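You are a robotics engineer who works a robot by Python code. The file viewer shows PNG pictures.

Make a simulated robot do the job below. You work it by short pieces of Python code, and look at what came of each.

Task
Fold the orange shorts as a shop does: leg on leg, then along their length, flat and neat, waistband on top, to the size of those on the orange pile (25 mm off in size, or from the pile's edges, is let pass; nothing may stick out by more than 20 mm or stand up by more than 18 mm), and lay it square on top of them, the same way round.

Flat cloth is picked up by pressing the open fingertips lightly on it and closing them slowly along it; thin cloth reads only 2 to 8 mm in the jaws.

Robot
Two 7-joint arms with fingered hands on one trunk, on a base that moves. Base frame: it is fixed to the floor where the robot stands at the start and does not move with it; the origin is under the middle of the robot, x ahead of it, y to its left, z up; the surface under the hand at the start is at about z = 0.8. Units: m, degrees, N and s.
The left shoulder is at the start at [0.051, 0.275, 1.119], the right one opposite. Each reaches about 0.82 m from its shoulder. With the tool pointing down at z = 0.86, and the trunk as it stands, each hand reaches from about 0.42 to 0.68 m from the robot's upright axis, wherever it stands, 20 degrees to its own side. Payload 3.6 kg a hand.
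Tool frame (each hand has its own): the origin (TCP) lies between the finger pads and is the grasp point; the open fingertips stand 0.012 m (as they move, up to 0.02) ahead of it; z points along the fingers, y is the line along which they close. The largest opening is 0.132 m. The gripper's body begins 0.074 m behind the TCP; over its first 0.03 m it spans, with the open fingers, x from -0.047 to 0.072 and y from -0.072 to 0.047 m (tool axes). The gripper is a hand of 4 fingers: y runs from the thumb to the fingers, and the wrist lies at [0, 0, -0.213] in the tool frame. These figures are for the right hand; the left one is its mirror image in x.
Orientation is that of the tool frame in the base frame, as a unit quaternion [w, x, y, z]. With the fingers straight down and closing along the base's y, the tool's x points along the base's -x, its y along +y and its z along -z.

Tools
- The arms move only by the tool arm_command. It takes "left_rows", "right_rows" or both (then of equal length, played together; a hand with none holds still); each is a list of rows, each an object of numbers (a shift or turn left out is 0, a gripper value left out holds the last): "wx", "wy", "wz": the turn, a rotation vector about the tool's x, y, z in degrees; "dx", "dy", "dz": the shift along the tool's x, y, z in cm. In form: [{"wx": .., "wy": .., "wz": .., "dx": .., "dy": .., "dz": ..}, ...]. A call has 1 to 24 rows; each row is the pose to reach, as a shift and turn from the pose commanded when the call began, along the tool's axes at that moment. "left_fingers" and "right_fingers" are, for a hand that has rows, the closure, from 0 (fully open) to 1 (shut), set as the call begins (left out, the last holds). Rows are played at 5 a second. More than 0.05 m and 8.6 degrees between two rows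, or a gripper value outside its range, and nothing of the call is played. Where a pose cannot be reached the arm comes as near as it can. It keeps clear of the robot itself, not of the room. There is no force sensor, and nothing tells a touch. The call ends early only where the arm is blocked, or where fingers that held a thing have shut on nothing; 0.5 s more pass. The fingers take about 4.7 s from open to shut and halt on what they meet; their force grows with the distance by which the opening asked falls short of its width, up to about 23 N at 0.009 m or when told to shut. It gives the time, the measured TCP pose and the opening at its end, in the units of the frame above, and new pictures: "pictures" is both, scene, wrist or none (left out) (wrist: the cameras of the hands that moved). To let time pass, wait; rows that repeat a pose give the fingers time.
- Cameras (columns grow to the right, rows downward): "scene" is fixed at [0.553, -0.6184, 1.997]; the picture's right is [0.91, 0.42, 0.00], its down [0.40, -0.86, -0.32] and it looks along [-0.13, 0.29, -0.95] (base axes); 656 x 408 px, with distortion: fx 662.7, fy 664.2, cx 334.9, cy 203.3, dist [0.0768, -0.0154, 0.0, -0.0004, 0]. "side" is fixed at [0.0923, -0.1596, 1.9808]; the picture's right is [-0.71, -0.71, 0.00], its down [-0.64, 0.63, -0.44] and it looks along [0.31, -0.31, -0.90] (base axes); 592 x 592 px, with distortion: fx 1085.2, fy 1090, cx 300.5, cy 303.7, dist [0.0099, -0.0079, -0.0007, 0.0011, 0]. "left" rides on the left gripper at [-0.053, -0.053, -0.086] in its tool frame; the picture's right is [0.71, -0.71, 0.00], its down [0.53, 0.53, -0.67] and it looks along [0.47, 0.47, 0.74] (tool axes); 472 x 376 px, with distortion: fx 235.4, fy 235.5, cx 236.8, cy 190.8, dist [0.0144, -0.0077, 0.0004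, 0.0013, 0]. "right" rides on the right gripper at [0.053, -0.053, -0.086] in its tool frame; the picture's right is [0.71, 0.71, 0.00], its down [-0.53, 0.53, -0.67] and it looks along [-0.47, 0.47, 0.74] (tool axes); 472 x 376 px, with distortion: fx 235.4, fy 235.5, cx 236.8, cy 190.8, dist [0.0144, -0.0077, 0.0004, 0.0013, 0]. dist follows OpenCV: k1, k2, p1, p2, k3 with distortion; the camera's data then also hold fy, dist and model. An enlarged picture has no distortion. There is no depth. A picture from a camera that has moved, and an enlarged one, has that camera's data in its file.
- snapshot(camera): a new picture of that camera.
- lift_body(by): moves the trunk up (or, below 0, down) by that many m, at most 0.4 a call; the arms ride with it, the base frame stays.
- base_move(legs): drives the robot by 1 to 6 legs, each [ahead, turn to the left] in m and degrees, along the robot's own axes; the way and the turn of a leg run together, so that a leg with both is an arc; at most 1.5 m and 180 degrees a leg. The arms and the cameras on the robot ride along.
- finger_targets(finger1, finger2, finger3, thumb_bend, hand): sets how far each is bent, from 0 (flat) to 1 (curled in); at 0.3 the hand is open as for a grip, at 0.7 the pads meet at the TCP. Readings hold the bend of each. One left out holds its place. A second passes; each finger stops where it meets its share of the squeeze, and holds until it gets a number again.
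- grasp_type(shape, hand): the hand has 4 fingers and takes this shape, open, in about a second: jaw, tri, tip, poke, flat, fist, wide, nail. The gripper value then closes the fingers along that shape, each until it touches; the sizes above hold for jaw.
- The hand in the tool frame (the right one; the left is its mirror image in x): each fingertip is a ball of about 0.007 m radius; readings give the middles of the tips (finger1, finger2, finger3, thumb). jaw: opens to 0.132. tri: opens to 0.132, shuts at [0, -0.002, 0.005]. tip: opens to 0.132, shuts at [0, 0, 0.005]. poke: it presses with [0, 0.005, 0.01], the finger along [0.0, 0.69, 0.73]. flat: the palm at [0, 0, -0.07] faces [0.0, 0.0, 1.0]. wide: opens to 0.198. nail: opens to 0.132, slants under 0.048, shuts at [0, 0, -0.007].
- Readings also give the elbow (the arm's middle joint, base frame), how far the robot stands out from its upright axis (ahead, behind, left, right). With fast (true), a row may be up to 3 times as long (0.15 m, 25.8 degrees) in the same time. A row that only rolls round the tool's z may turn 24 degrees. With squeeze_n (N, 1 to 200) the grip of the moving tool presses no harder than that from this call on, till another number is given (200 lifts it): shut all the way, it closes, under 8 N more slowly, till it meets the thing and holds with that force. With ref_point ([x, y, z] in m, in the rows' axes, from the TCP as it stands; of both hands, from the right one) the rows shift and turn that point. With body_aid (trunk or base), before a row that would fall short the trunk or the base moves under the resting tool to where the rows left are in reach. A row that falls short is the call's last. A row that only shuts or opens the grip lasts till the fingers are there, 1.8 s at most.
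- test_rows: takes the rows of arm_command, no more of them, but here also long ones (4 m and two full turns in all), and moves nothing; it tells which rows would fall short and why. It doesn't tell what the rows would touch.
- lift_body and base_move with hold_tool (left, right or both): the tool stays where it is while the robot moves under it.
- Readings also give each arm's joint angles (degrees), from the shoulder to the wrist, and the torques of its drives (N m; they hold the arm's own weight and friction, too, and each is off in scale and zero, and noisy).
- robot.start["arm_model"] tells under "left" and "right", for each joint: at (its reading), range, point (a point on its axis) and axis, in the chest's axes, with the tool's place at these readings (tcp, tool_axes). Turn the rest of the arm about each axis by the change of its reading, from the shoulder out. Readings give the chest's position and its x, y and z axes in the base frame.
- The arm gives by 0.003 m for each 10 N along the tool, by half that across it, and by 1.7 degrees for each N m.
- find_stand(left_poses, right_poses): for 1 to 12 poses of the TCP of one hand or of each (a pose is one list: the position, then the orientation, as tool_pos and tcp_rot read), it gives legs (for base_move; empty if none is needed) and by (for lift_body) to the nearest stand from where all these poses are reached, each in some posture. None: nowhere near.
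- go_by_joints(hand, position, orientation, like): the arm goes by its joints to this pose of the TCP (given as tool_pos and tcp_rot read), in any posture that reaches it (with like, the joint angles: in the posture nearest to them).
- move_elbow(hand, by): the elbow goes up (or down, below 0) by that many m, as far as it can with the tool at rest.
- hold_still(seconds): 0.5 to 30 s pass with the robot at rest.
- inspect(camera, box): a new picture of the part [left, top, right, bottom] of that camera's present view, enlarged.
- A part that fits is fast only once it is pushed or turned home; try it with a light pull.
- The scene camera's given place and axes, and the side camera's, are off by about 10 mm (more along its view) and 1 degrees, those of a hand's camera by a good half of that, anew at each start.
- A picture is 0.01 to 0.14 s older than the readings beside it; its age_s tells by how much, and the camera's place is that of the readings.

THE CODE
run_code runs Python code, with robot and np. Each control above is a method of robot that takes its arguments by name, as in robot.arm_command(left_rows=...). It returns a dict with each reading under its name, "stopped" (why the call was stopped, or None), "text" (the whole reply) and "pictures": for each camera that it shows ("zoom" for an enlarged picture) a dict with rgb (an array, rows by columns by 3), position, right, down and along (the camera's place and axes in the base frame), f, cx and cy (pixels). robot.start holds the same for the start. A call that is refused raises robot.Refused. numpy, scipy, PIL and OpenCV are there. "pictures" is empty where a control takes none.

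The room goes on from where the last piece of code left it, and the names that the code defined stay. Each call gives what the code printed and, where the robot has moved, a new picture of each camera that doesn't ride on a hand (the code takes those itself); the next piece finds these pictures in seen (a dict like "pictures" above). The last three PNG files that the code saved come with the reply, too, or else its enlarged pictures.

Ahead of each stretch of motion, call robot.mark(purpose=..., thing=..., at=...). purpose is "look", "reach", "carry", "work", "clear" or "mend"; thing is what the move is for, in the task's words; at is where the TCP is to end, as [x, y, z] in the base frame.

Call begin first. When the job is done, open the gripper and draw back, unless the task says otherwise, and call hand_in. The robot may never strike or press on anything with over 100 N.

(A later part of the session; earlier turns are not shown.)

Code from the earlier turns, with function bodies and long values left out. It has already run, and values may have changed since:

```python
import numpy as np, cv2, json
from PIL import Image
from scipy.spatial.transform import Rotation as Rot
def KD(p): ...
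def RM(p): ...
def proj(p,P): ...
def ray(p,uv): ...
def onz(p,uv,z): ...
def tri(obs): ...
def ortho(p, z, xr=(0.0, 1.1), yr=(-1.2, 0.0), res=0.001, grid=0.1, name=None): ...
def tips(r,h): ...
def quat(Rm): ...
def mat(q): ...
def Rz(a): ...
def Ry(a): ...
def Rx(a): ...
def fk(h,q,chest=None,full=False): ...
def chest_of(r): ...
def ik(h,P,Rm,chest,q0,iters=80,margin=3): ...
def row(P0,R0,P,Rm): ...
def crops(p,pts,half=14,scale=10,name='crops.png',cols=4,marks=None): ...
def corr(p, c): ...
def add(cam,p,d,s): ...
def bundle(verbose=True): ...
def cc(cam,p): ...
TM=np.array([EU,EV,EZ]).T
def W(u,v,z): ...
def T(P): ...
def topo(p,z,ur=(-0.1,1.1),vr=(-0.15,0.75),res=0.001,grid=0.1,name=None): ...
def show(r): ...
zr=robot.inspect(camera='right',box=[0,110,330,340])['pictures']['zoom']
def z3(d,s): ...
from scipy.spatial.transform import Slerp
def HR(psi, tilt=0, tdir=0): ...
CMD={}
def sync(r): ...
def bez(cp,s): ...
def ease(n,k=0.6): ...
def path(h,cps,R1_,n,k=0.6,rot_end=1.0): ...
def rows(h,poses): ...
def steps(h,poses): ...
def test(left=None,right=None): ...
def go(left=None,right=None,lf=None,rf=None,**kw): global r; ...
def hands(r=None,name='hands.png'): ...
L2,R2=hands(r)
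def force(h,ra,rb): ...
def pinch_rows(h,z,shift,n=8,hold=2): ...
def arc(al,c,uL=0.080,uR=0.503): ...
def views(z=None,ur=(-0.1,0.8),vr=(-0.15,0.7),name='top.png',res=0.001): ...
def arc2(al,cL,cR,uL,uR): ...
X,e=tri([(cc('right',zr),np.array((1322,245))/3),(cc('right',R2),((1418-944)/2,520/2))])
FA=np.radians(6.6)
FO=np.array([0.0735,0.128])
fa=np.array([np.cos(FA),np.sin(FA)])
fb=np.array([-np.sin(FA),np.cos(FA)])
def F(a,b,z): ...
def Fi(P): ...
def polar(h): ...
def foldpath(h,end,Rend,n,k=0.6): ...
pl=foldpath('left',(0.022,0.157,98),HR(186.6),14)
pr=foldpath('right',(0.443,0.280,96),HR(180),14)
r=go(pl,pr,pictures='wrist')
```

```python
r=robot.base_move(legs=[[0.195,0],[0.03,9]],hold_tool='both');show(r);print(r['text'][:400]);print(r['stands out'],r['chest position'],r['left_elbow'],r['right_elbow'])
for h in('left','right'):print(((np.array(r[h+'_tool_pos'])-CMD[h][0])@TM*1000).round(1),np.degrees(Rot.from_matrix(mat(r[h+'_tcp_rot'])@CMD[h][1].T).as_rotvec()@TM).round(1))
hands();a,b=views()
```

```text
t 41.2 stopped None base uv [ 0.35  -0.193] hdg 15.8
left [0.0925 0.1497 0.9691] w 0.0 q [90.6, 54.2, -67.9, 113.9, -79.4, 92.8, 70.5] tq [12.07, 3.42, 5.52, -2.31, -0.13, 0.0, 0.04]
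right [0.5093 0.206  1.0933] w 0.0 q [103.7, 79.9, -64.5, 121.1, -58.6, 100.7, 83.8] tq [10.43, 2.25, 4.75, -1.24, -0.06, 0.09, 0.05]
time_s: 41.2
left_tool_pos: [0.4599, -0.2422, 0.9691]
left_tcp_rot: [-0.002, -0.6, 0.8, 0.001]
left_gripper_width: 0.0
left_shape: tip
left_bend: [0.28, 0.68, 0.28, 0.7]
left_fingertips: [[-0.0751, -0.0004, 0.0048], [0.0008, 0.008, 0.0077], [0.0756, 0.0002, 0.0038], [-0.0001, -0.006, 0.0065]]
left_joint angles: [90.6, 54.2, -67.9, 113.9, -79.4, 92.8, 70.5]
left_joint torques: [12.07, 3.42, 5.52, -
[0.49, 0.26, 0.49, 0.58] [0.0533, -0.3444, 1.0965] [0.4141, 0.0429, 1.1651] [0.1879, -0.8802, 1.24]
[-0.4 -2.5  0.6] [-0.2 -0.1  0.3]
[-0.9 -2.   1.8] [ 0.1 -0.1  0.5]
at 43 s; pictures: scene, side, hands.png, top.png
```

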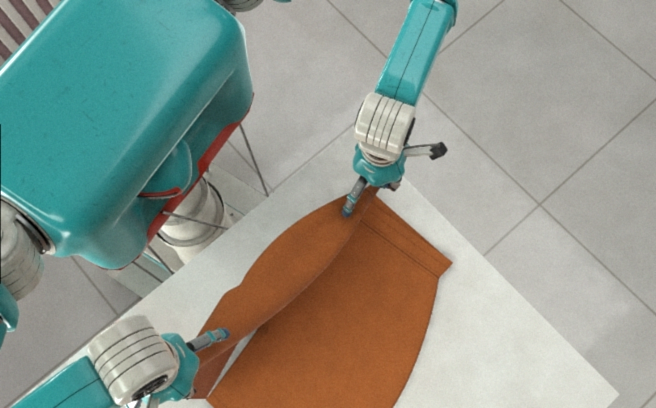

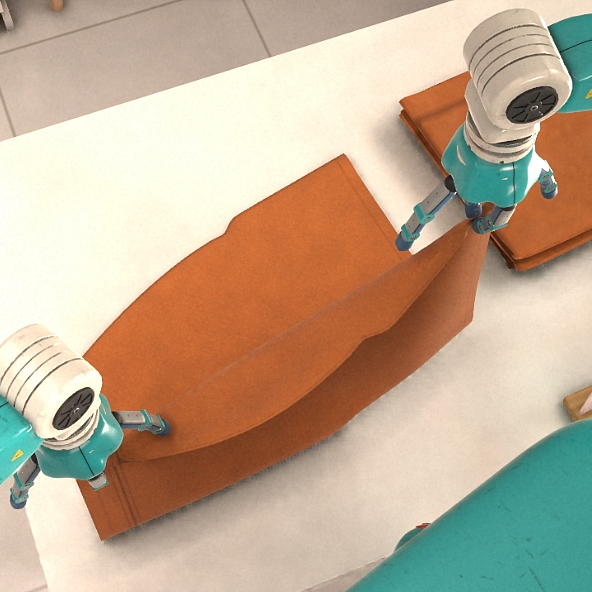

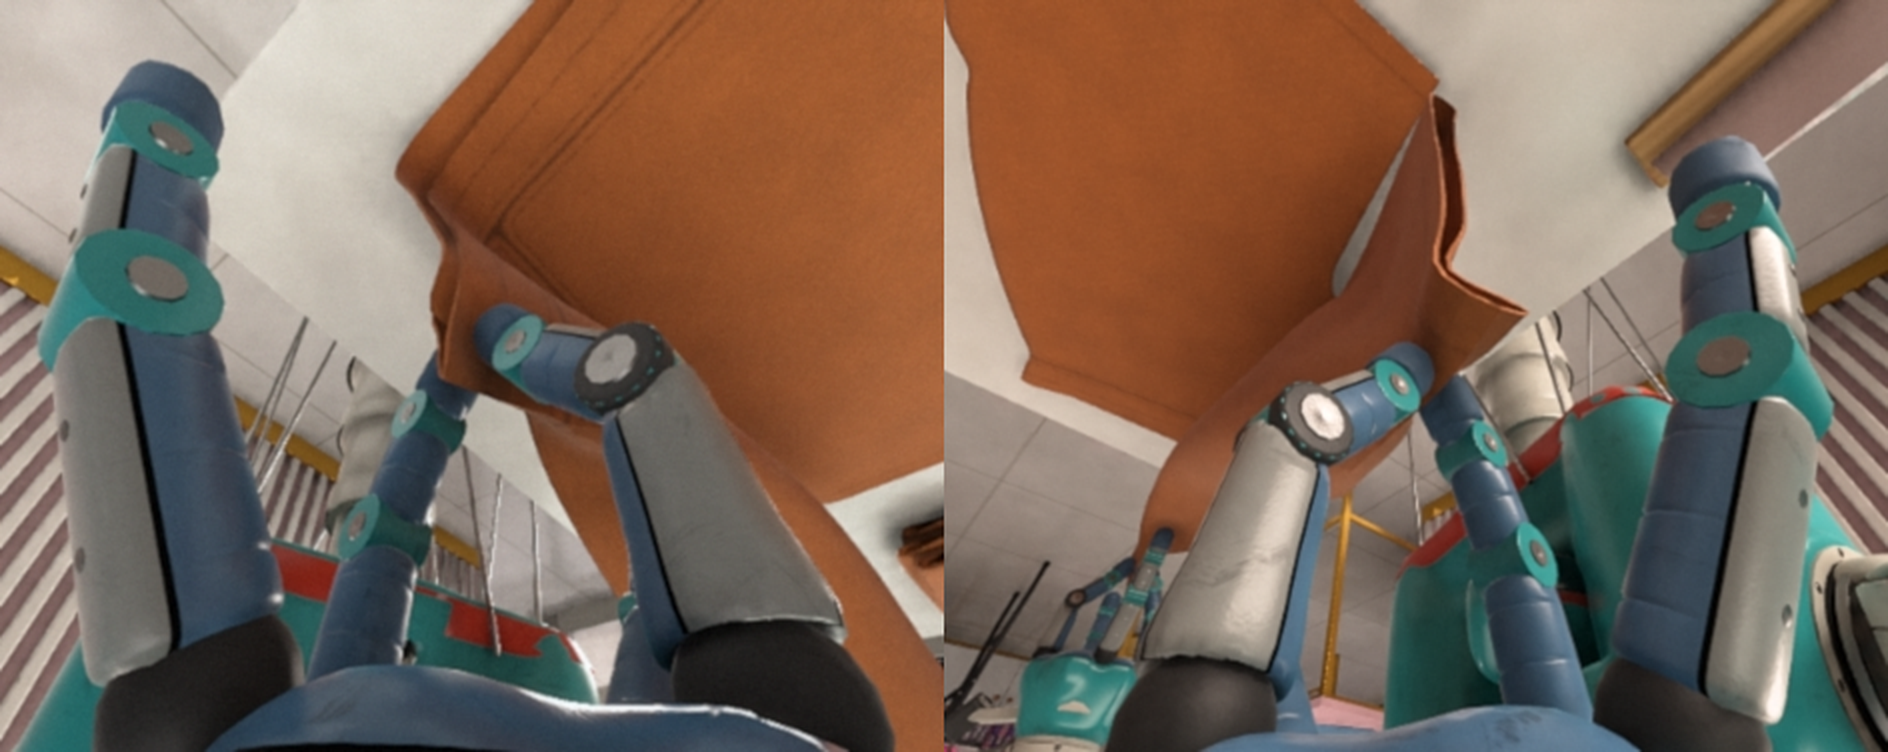

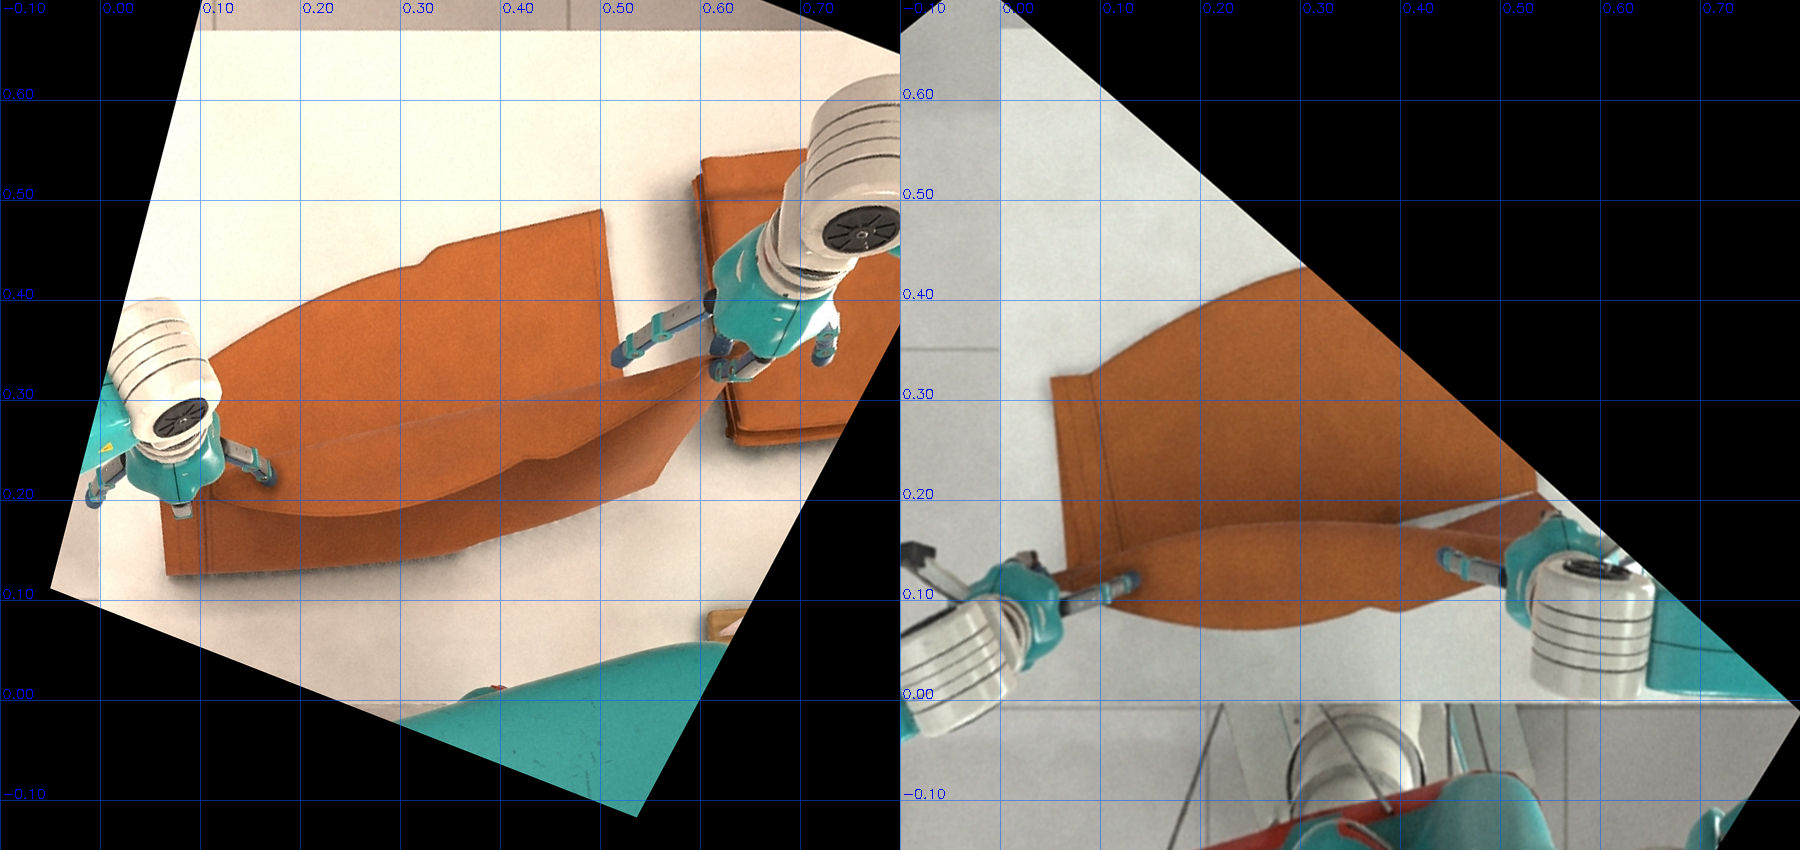

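```python
s=robot.snapshot(camera='side');print([k for k in s.keys()][:8]);show(r)
def sync2(r,dz=(0.0008,0.0016)):
    for h,d in zip(('left','right'),dz):CMD[h]=(np.array(r[h+'_tool_pos'])-[0,0,d],mat(r[h+'_tcp_rot']))
sync2(r);print(polar('left'),polar('right'))
pl=foldpath('left',(0.021,0.165,170),HR(192,16,186.6),18);pr=foldpath('right',(0.444,0.289,174.5),HR(188,7,186.6),18)
print(T(pl[-1][0]),T(pr[-1][0]),np.linalg.norm(pl[-1][0]-pr[-1][0]))
test(pl,pr)
```

```text
['stopped', 'text', 'taken', 'pictures']
t 41.2 stopped None base uv [ 0.35  -0.193] hdg 15.8
left [0.0925 0.1497 0.9691] w 0.0 q [90.6, 54.2, -67.9, 113.9, -79.4, 92.8, 70.5] tq [12.07, 3.42, 5.52, -2.31, -0.13, 0.0, 0.04]
right [0.5093 0.206  1.0933] w 0.0 q [103.7, 79.9, -64.5, 121.1, -58.6, 100.7, 83.8] tq [10.43, 2.25, 4.75, -1.24, -0.06, 0.09, 0.05]
[2.13619344e-02 1.56509203e-01 9.71268457e+01] [ 0.44191002  0.28004324 95.6140432 ]
[0.07568431 0.29183008 0.84165195] [0.4814936  0.46479514 0.84069942] 0.4411337596261156
left max step [0.015 1.193]
right max step [0.028 0.746]
every row is in reach
left fingertips at the last pose, as now bent (base frame): [[0.611, -0.209, 0.841], [0.587, -0.281, 0.838], [0.581, -0.356, 0.837], [0.601, -0.283, 0.836]]
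right fingertips at the last pose, as now bent (base frame): [[0.576, -0.796, 0.838], [0.589, -0.722, 0.835], [0.615, -0.65, 0.838], [0.601, -0.725, 0.835]]
at 43 s; pictures: scene, side
```

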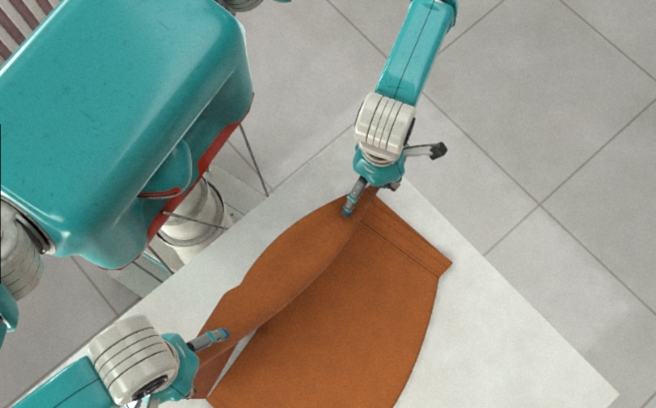

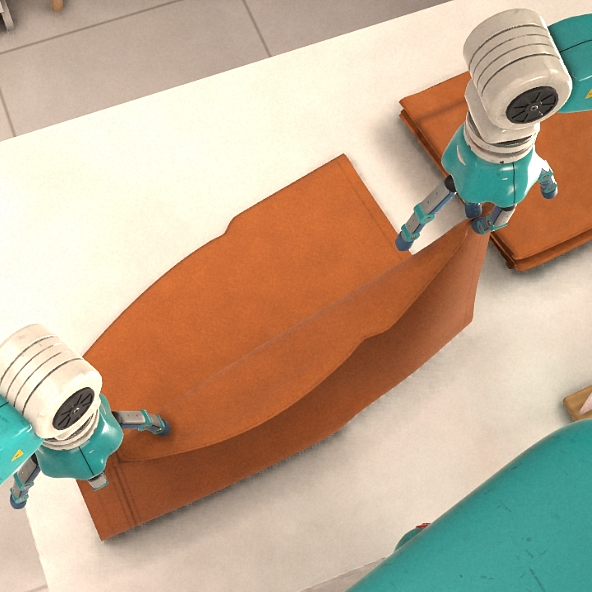

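```python
robot.mark(purpose='work',thing='orange shorts: lay leg on leg',at=pr[-1][0].tolist())
r=go(pl,pr,pictures='wrist');L9,R9=hands(r);a,b=views(ur=(-0.05,0.7),vr=(0.0,0.6),res=0.0008)
```

```text
left err uvz mm [-0.4 -0.1  1.5] rot [ 0.2  0.3 -0.3]
right err uvz mm [ 0.3 -0.2  1.7] rot [ 0.1 -0.1 -0. ]
t 47.5 stopped None base uv [ 0.35  -0.193] hdg 15.8
left [0.0753 0.2917 0.8432] w 0.0 q [86.0, 23.5, -77.3, 47.8, -82.1, 96.5, 36.9] tq [15.43, 4.78, 4.16, -0.88, 0.09, -0.01, 0.1]
right [0.4818 0.4645 0.8424] w 0.0 q [81.6, 40.5, -76.8, 45.2, -84.1, 88.7, 27.9] tq [18.0, 6.28, 3.76, 0.73, -0.13, 0.07, 0.09]
at 48 s; pictures: scene, side, hands.png, top.png
```

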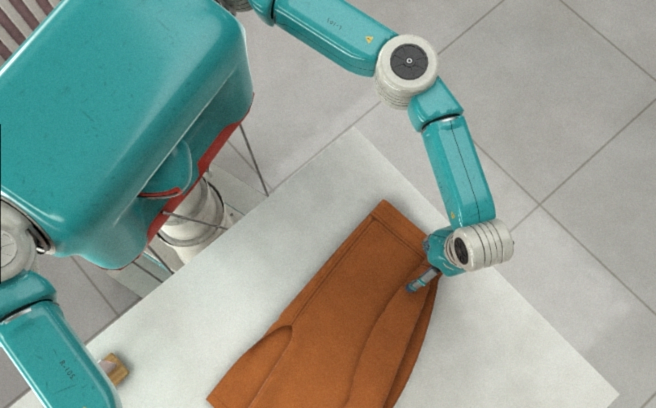

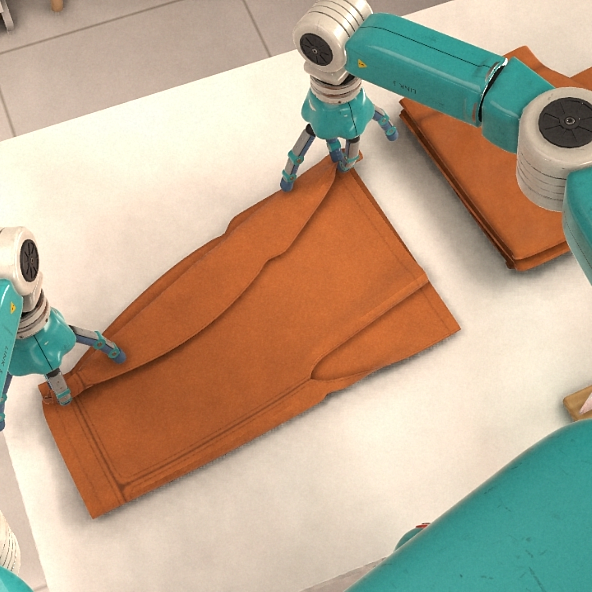

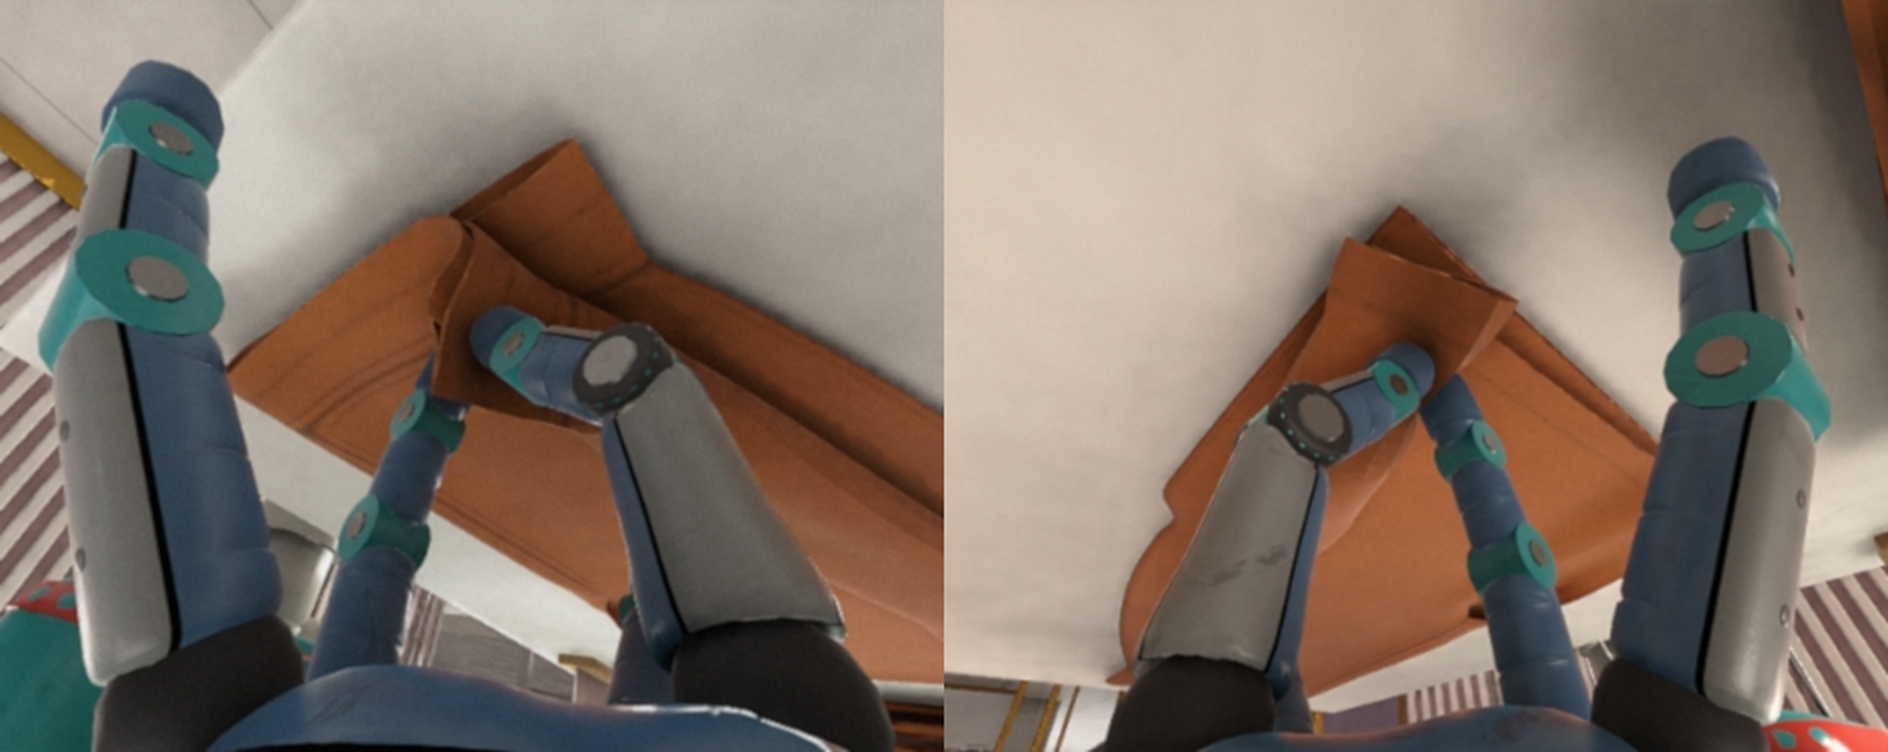

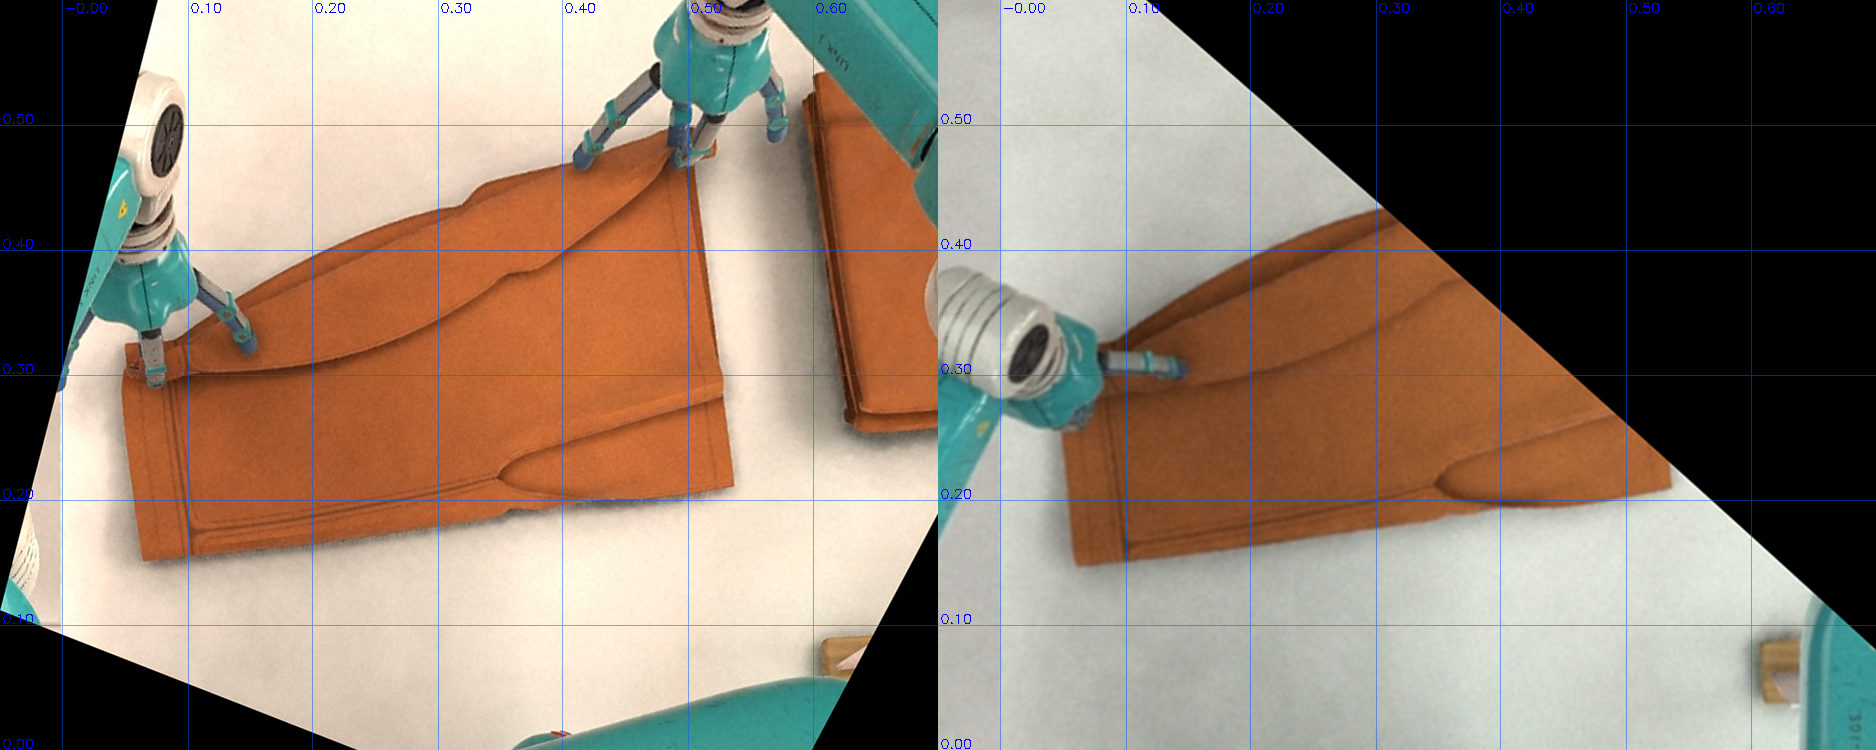

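```python
z1=robot.inspect(camera='side',box=[290,230,480,420])['pictures']['zoom']
z2=robot.inspect(camera='side',box=[230,110,400,280])['pictures']['zoom']
z4=robot.inspect(camera='side',box=[20,330,220,530])['pictures']['zoom']
z5=robot.inspect(camera='scene',box=[190,300,370,408])['pictures']['zoom']
Image.fromarray(np.hstack([z1['rgb'],z2['rgb'],z4['rgb']])).save('z.png')
Image.fromarray(cv2.resize(z5['rgb'],None,fx=1.5,fy=1.5,interpolation=cv2.INTER_CUBIC)).save('z5.png')
```

```text
at 48 s; pictures: z.png, z5.png
```

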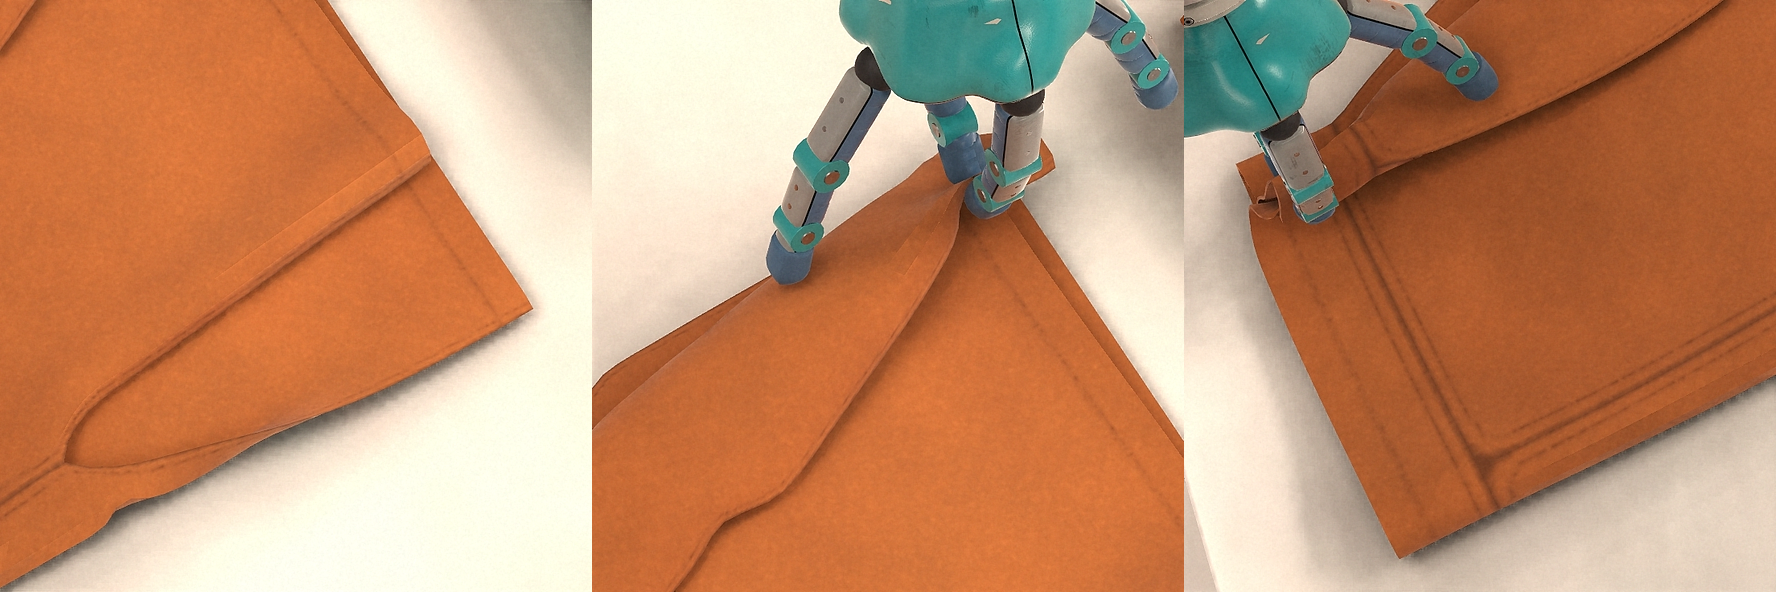

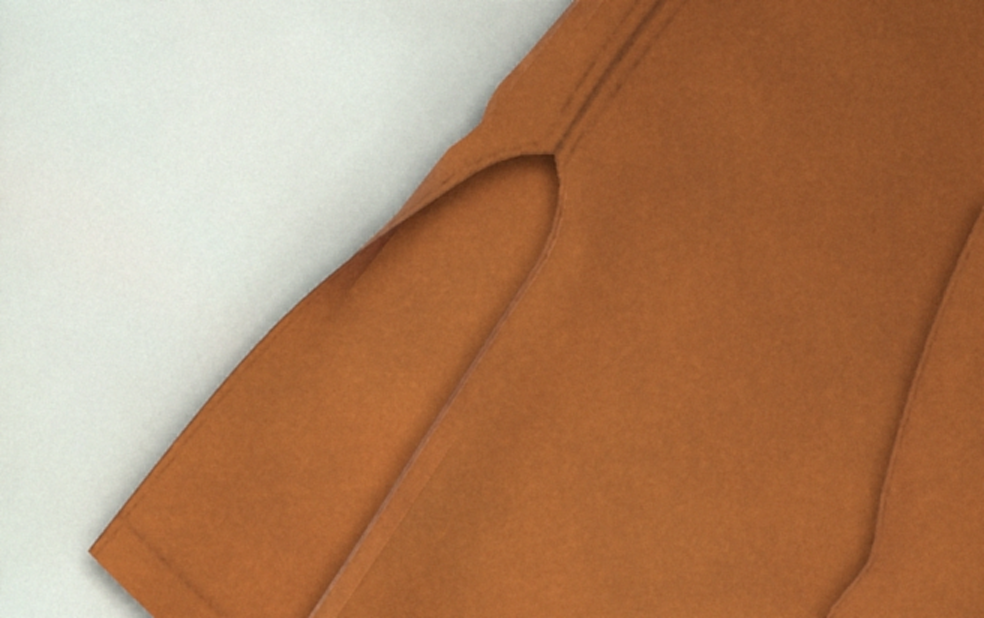

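```python
robot.mark(purpose='mend',thing='orange shorts: lay the top leg again, less far',at=F(0.444,0.231,0.84).tolist())
def fpath(h,cps,R1_,n,k=0.6): return path(h,[T(F(c[0],c[1],0.813+c[2])) for c in cps],R1_,n,k)
pl=fpath('left',[(0.021,0.115,0.135),(0.021,0.022,0.160)],HR(190,10,186.6),12)
pr=fpath('right',[(0.444,0.215,0.225),(0.444,0.045,0.281)],HR(186,3,186.6),12)
test(pl,pr)
r=go(pl,pr,pictures='wrist');hands(r);a,b=views(ur=(-0.05,0.7),vr=(0.0,0.6),res=0.0008)
```

```text
left max step [0.021 0.681]
right max step [0.039 0.481]
every row is in reach
left fingertips at the last pose, as now bent (base frame): [[0.478, -0.169, 0.971], [0.453, -0.24, 0.968], [0.444, -0.315, 0.969], [0.467, -0.244, 0.968]]
right fingertips at the last pose, as now bent (base frame): [[0.341, -0.726, 1.091], [0.357, -0.652, 1.087], [0.386, -0.582, 1.091], [0.369, -0.656, 1.089]]
left err uvz mm [ 0.  -0.8  1.2] rot [-0.2  0.1 -0.1]
right err uvz mm [-0.  -0.8  1.2] rot [ 0.1  0.  -0. ]
t 50.5 stopped None base uv [ 0.35  -0.193] hdg 15.8
left [0.0919 0.1514 0.9742] w 0.0 q [90.7, 50.5, -68.0, 104.2, -72.0, 98.8, 68.5] tq [12.39, 3.58, 5.63, -2.22, 0.07, 0.17, 0.02]
right [0.5094 0.2229 1.0952] w 0.0 q [101.3, 77.8, -63.5, 115.5, -58.7, 103.5, 75.2] tq [11.03, 2.05, 4.7, -1.36, -0.02, 0.21, 0.02]
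at 53 s; pictures: scene, side, hands.png, top.png
```

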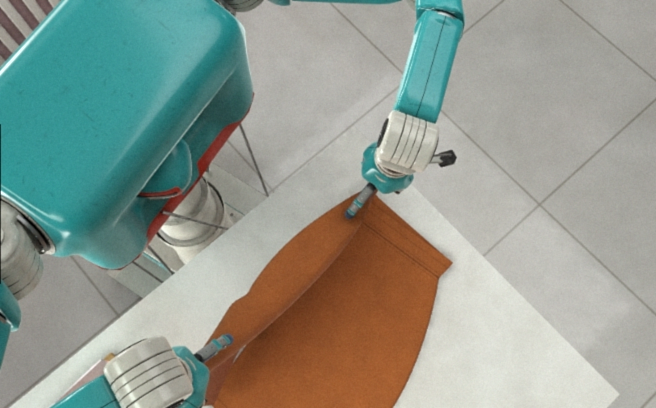

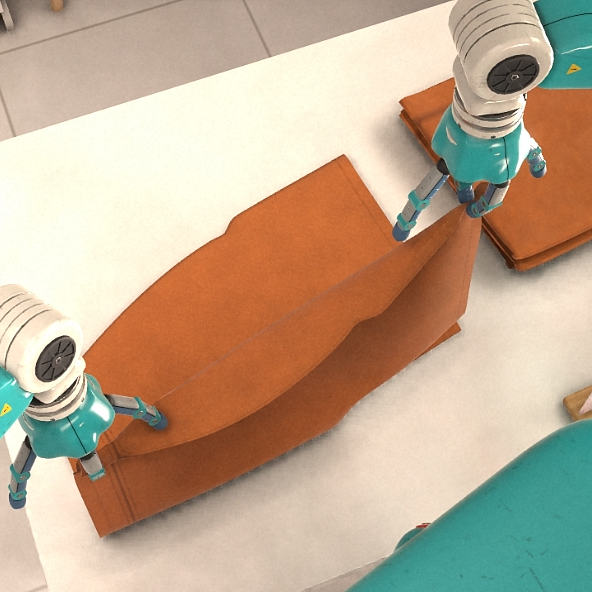

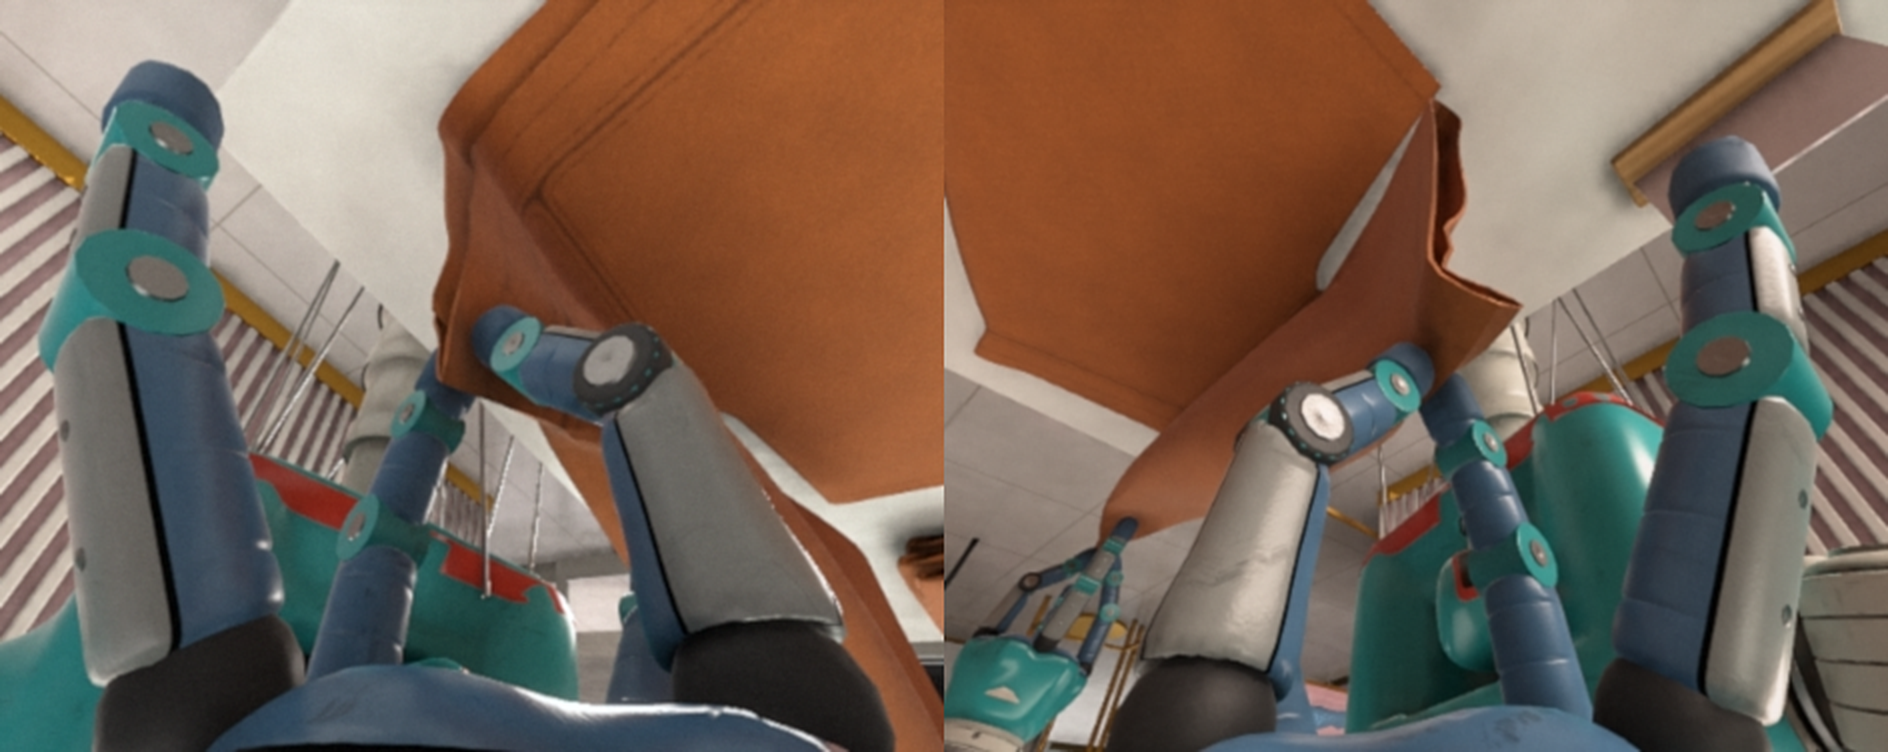

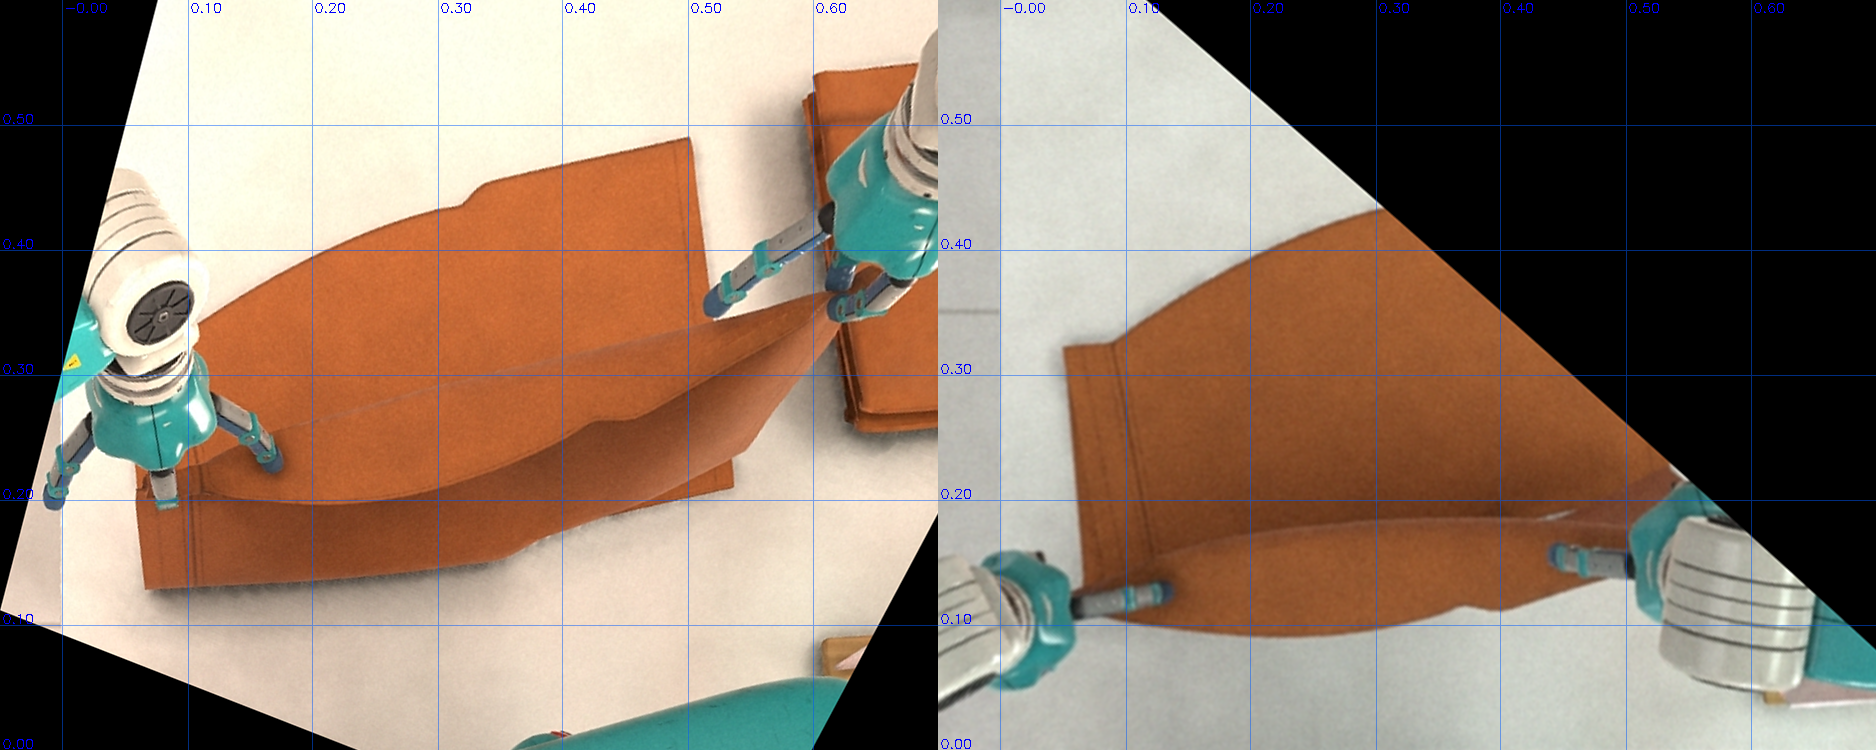

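```python
pl=fpath('left',[(0.021,0.035,0.138),(0.021,0.110,0.095),(0.022,0.129,0.028)],HR(192,20,186.6),16)
pr=fpath('right',[(0.444,0.040,0.235),(0.444,0.195,0.150),(0.444,0.233,0.028)],HR(188,15,186.6),16)
test(pl,pr)
r=go(pl,pr,pictures='wrist');hands(r);a,b=views(ur=(-0.05,0.7),vr=(0.0,0.6),res=0.0008)
```

```text
left max step [0.014 0.826]
right max step [0.026 0.985]
every row is in reach
left fingertips at the last pose, as now bent (base frame): [[0.578, -0.2, 0.841], [0.554, -0.272, 0.838], [0.548, -0.347, 0.836], [0.568, -0.275, 0.836]]
right fingertips at the last pose, as now bent (base frame): [[0.523, -0.78, 0.838], [0.536, -0.706, 0.836], [0.563, -0.635, 0.839], [0.548, -0.709, 0.835]]
left err uvz mm [-0.3 -0.1  1.3] rot [ 0.3  0.1 -0.3]
right err uvz mm [ 0.7 -0.1  1.8] rot [ 0.   0.1 -0.2]
t 56.7 stopped None base uv [ 0.35  -0.193] hdg 15.8
left [0.0802 0.2586 0.8423] w 0.0 q [84.3, 27.6, -77.0, 57.7, -79.6, 98.3, 42.5] tq [15.25, 3.86, 4.58, -1.29, 0.06, 0.04, 0.01]
right [0.4885 0.4104 0.8428] w 0.0 q [80.2, 46.5, -78.1, 58.5, -78.1, 92.9, 35.0] tq [17.27, 6.08, 4.4, 0.74, 0.02, 0.1, 0.09]
at 57 s; pictures: scene, side, hands.png, top.png
```

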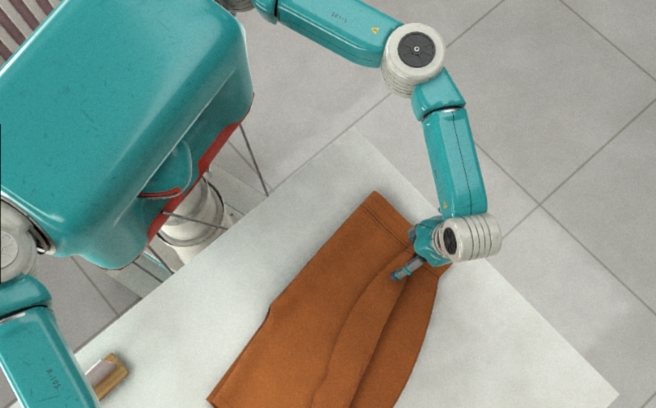

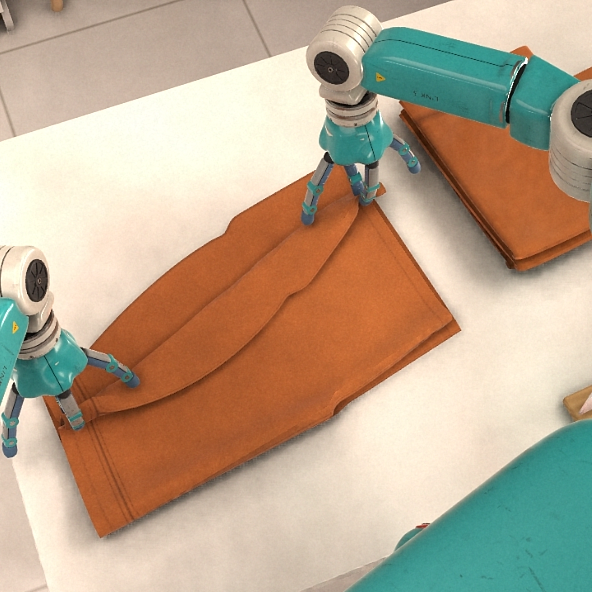

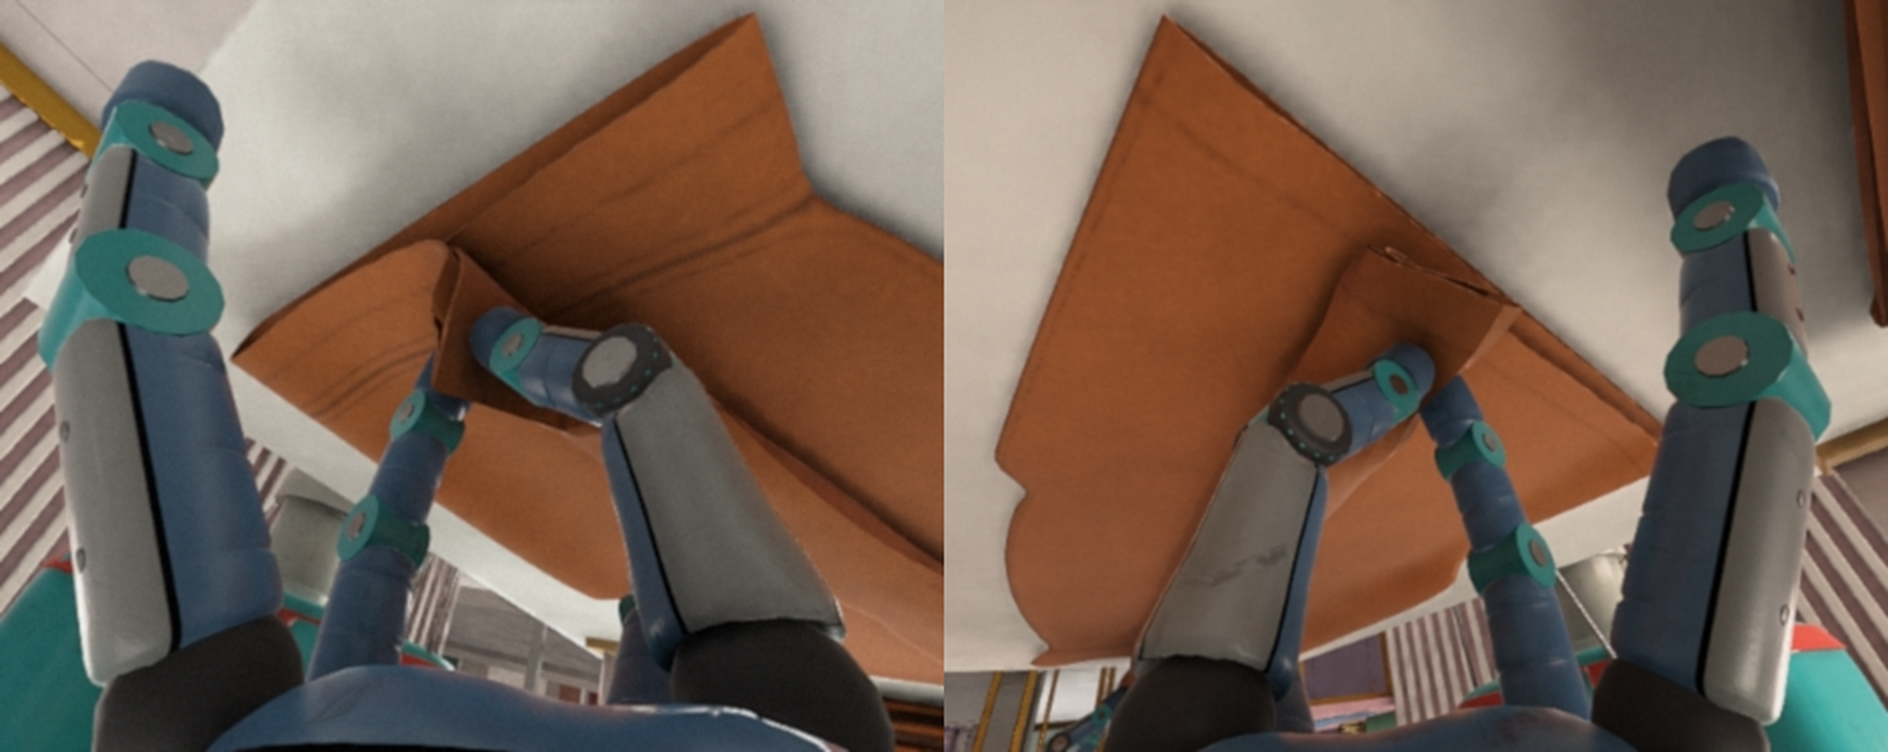

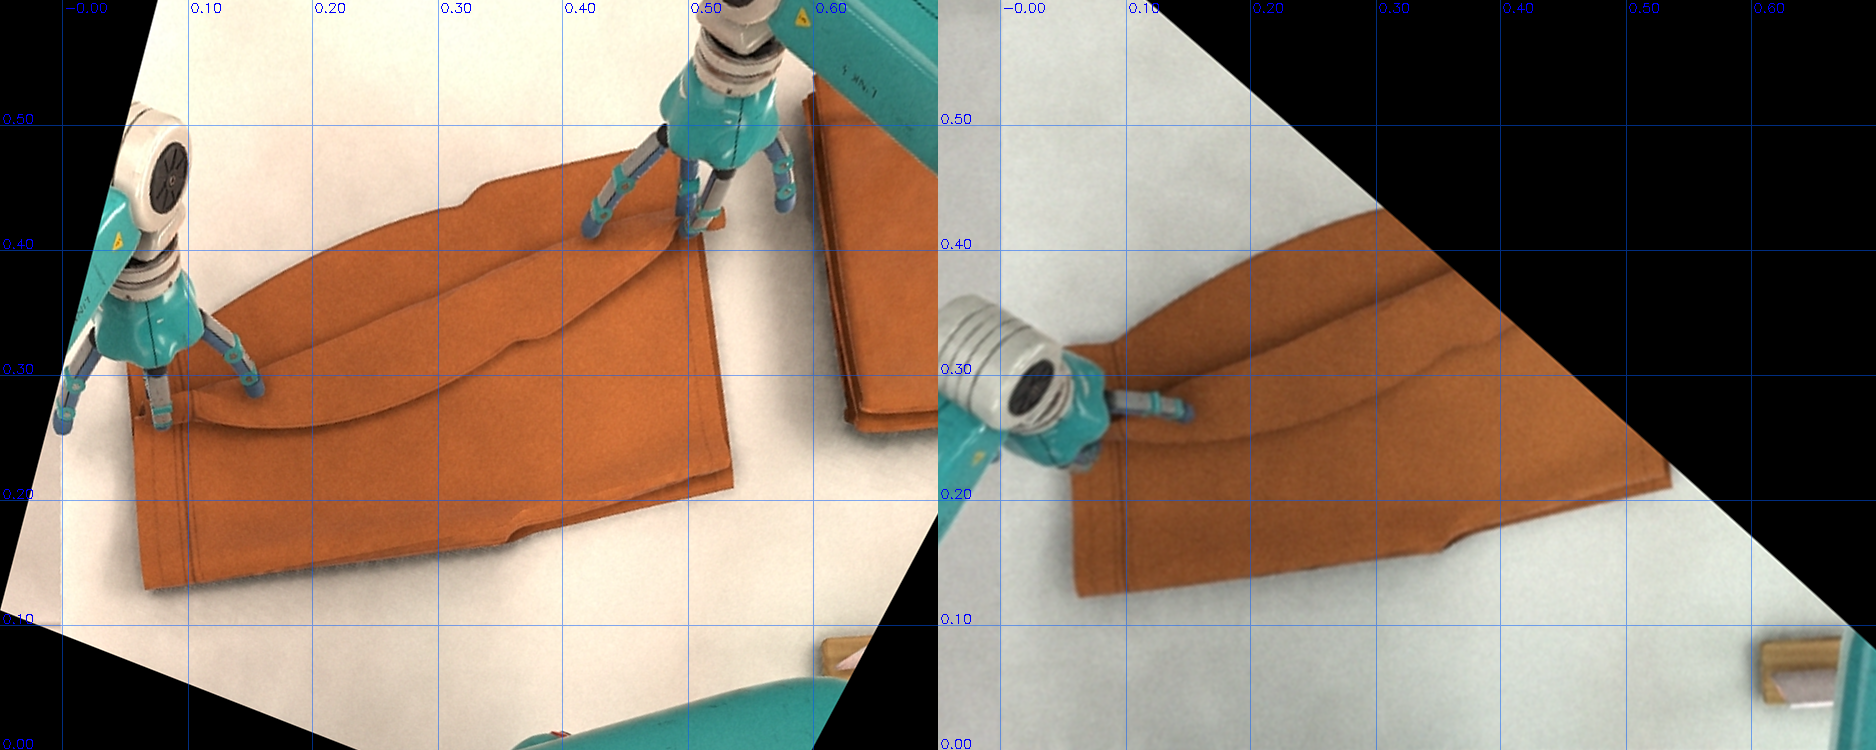

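```python
robot.mark(purpose='clear',thing='orange shorts: let go of the top leg',at=F(0.444,0.30,0.90).tolist())
pl=[CMD['left']]*2+fpath('left',[(0.022,0.19,0.024),(0.022,0.215,0.030),(0.022,0.215,0.10)],HR(190,3,186.6),12,k=0.4)
pr=[CMD['right']]*2+fpath('right',[(0.444,0.29,0.024),(0.444,0.315,0.030),(0.440,0.315,0.10)],HR(188,-3,186.6),12,k=0.4)
test(pl,pr)
r=go(pl,pr,lf=0.8,rf=0.8,pictures='wrist');hands(r);a,b=views(ur=(-0.05,0.7),vr=(0.0,0.6),res=0.0008)
```

```text
left max step [0.014 1.704]
right max step [0.013 1.792]
every row is in reach
left fingertips at the last pose, as now bent (base frame): [[0.664, -0.226, 0.911], [0.639, -0.297, 0.907], [0.629, -0.372, 0.91], [0.651, -0.3, 0.91]]
right fingertips at the last pose, as now bent (base frame): [[0.604, -0.8, 0.91], [0.618, -0.726, 0.906], [0.643, -0.655, 0.91], [0.629, -0.73, 0.909]]
left err uvz mm [0.1 0.5 2.4] rot [ 0.1 -0.1 -0.1]
right err uvz mm [ 0.1 -0.   1.4] rot [ 0.  -0.2 -0.1]
t 60.7 stopped None base uv [ 0.35  -0.193] hdg 15.8
left [0.0708 0.3446 0.9154] w 0.0265 q [93.4, 25.3, -76.0, 46.8, -84.6, 92.0, 34.2] tq [15.41, 4.34, 4.22, -1.79, 0.04, -0.02, 0.0]
right [0.4745 0.4915 0.9144] w 0.0264 q [88.3, 45.7, -77.9, 52.3, -85.4, 85.9, 32.3] tq [18.36, 4.83, 4.17, -0.09, 0.01, 0.04, 0.06]
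at 61 s; pictures: scene, side, hands.png, top.png
```

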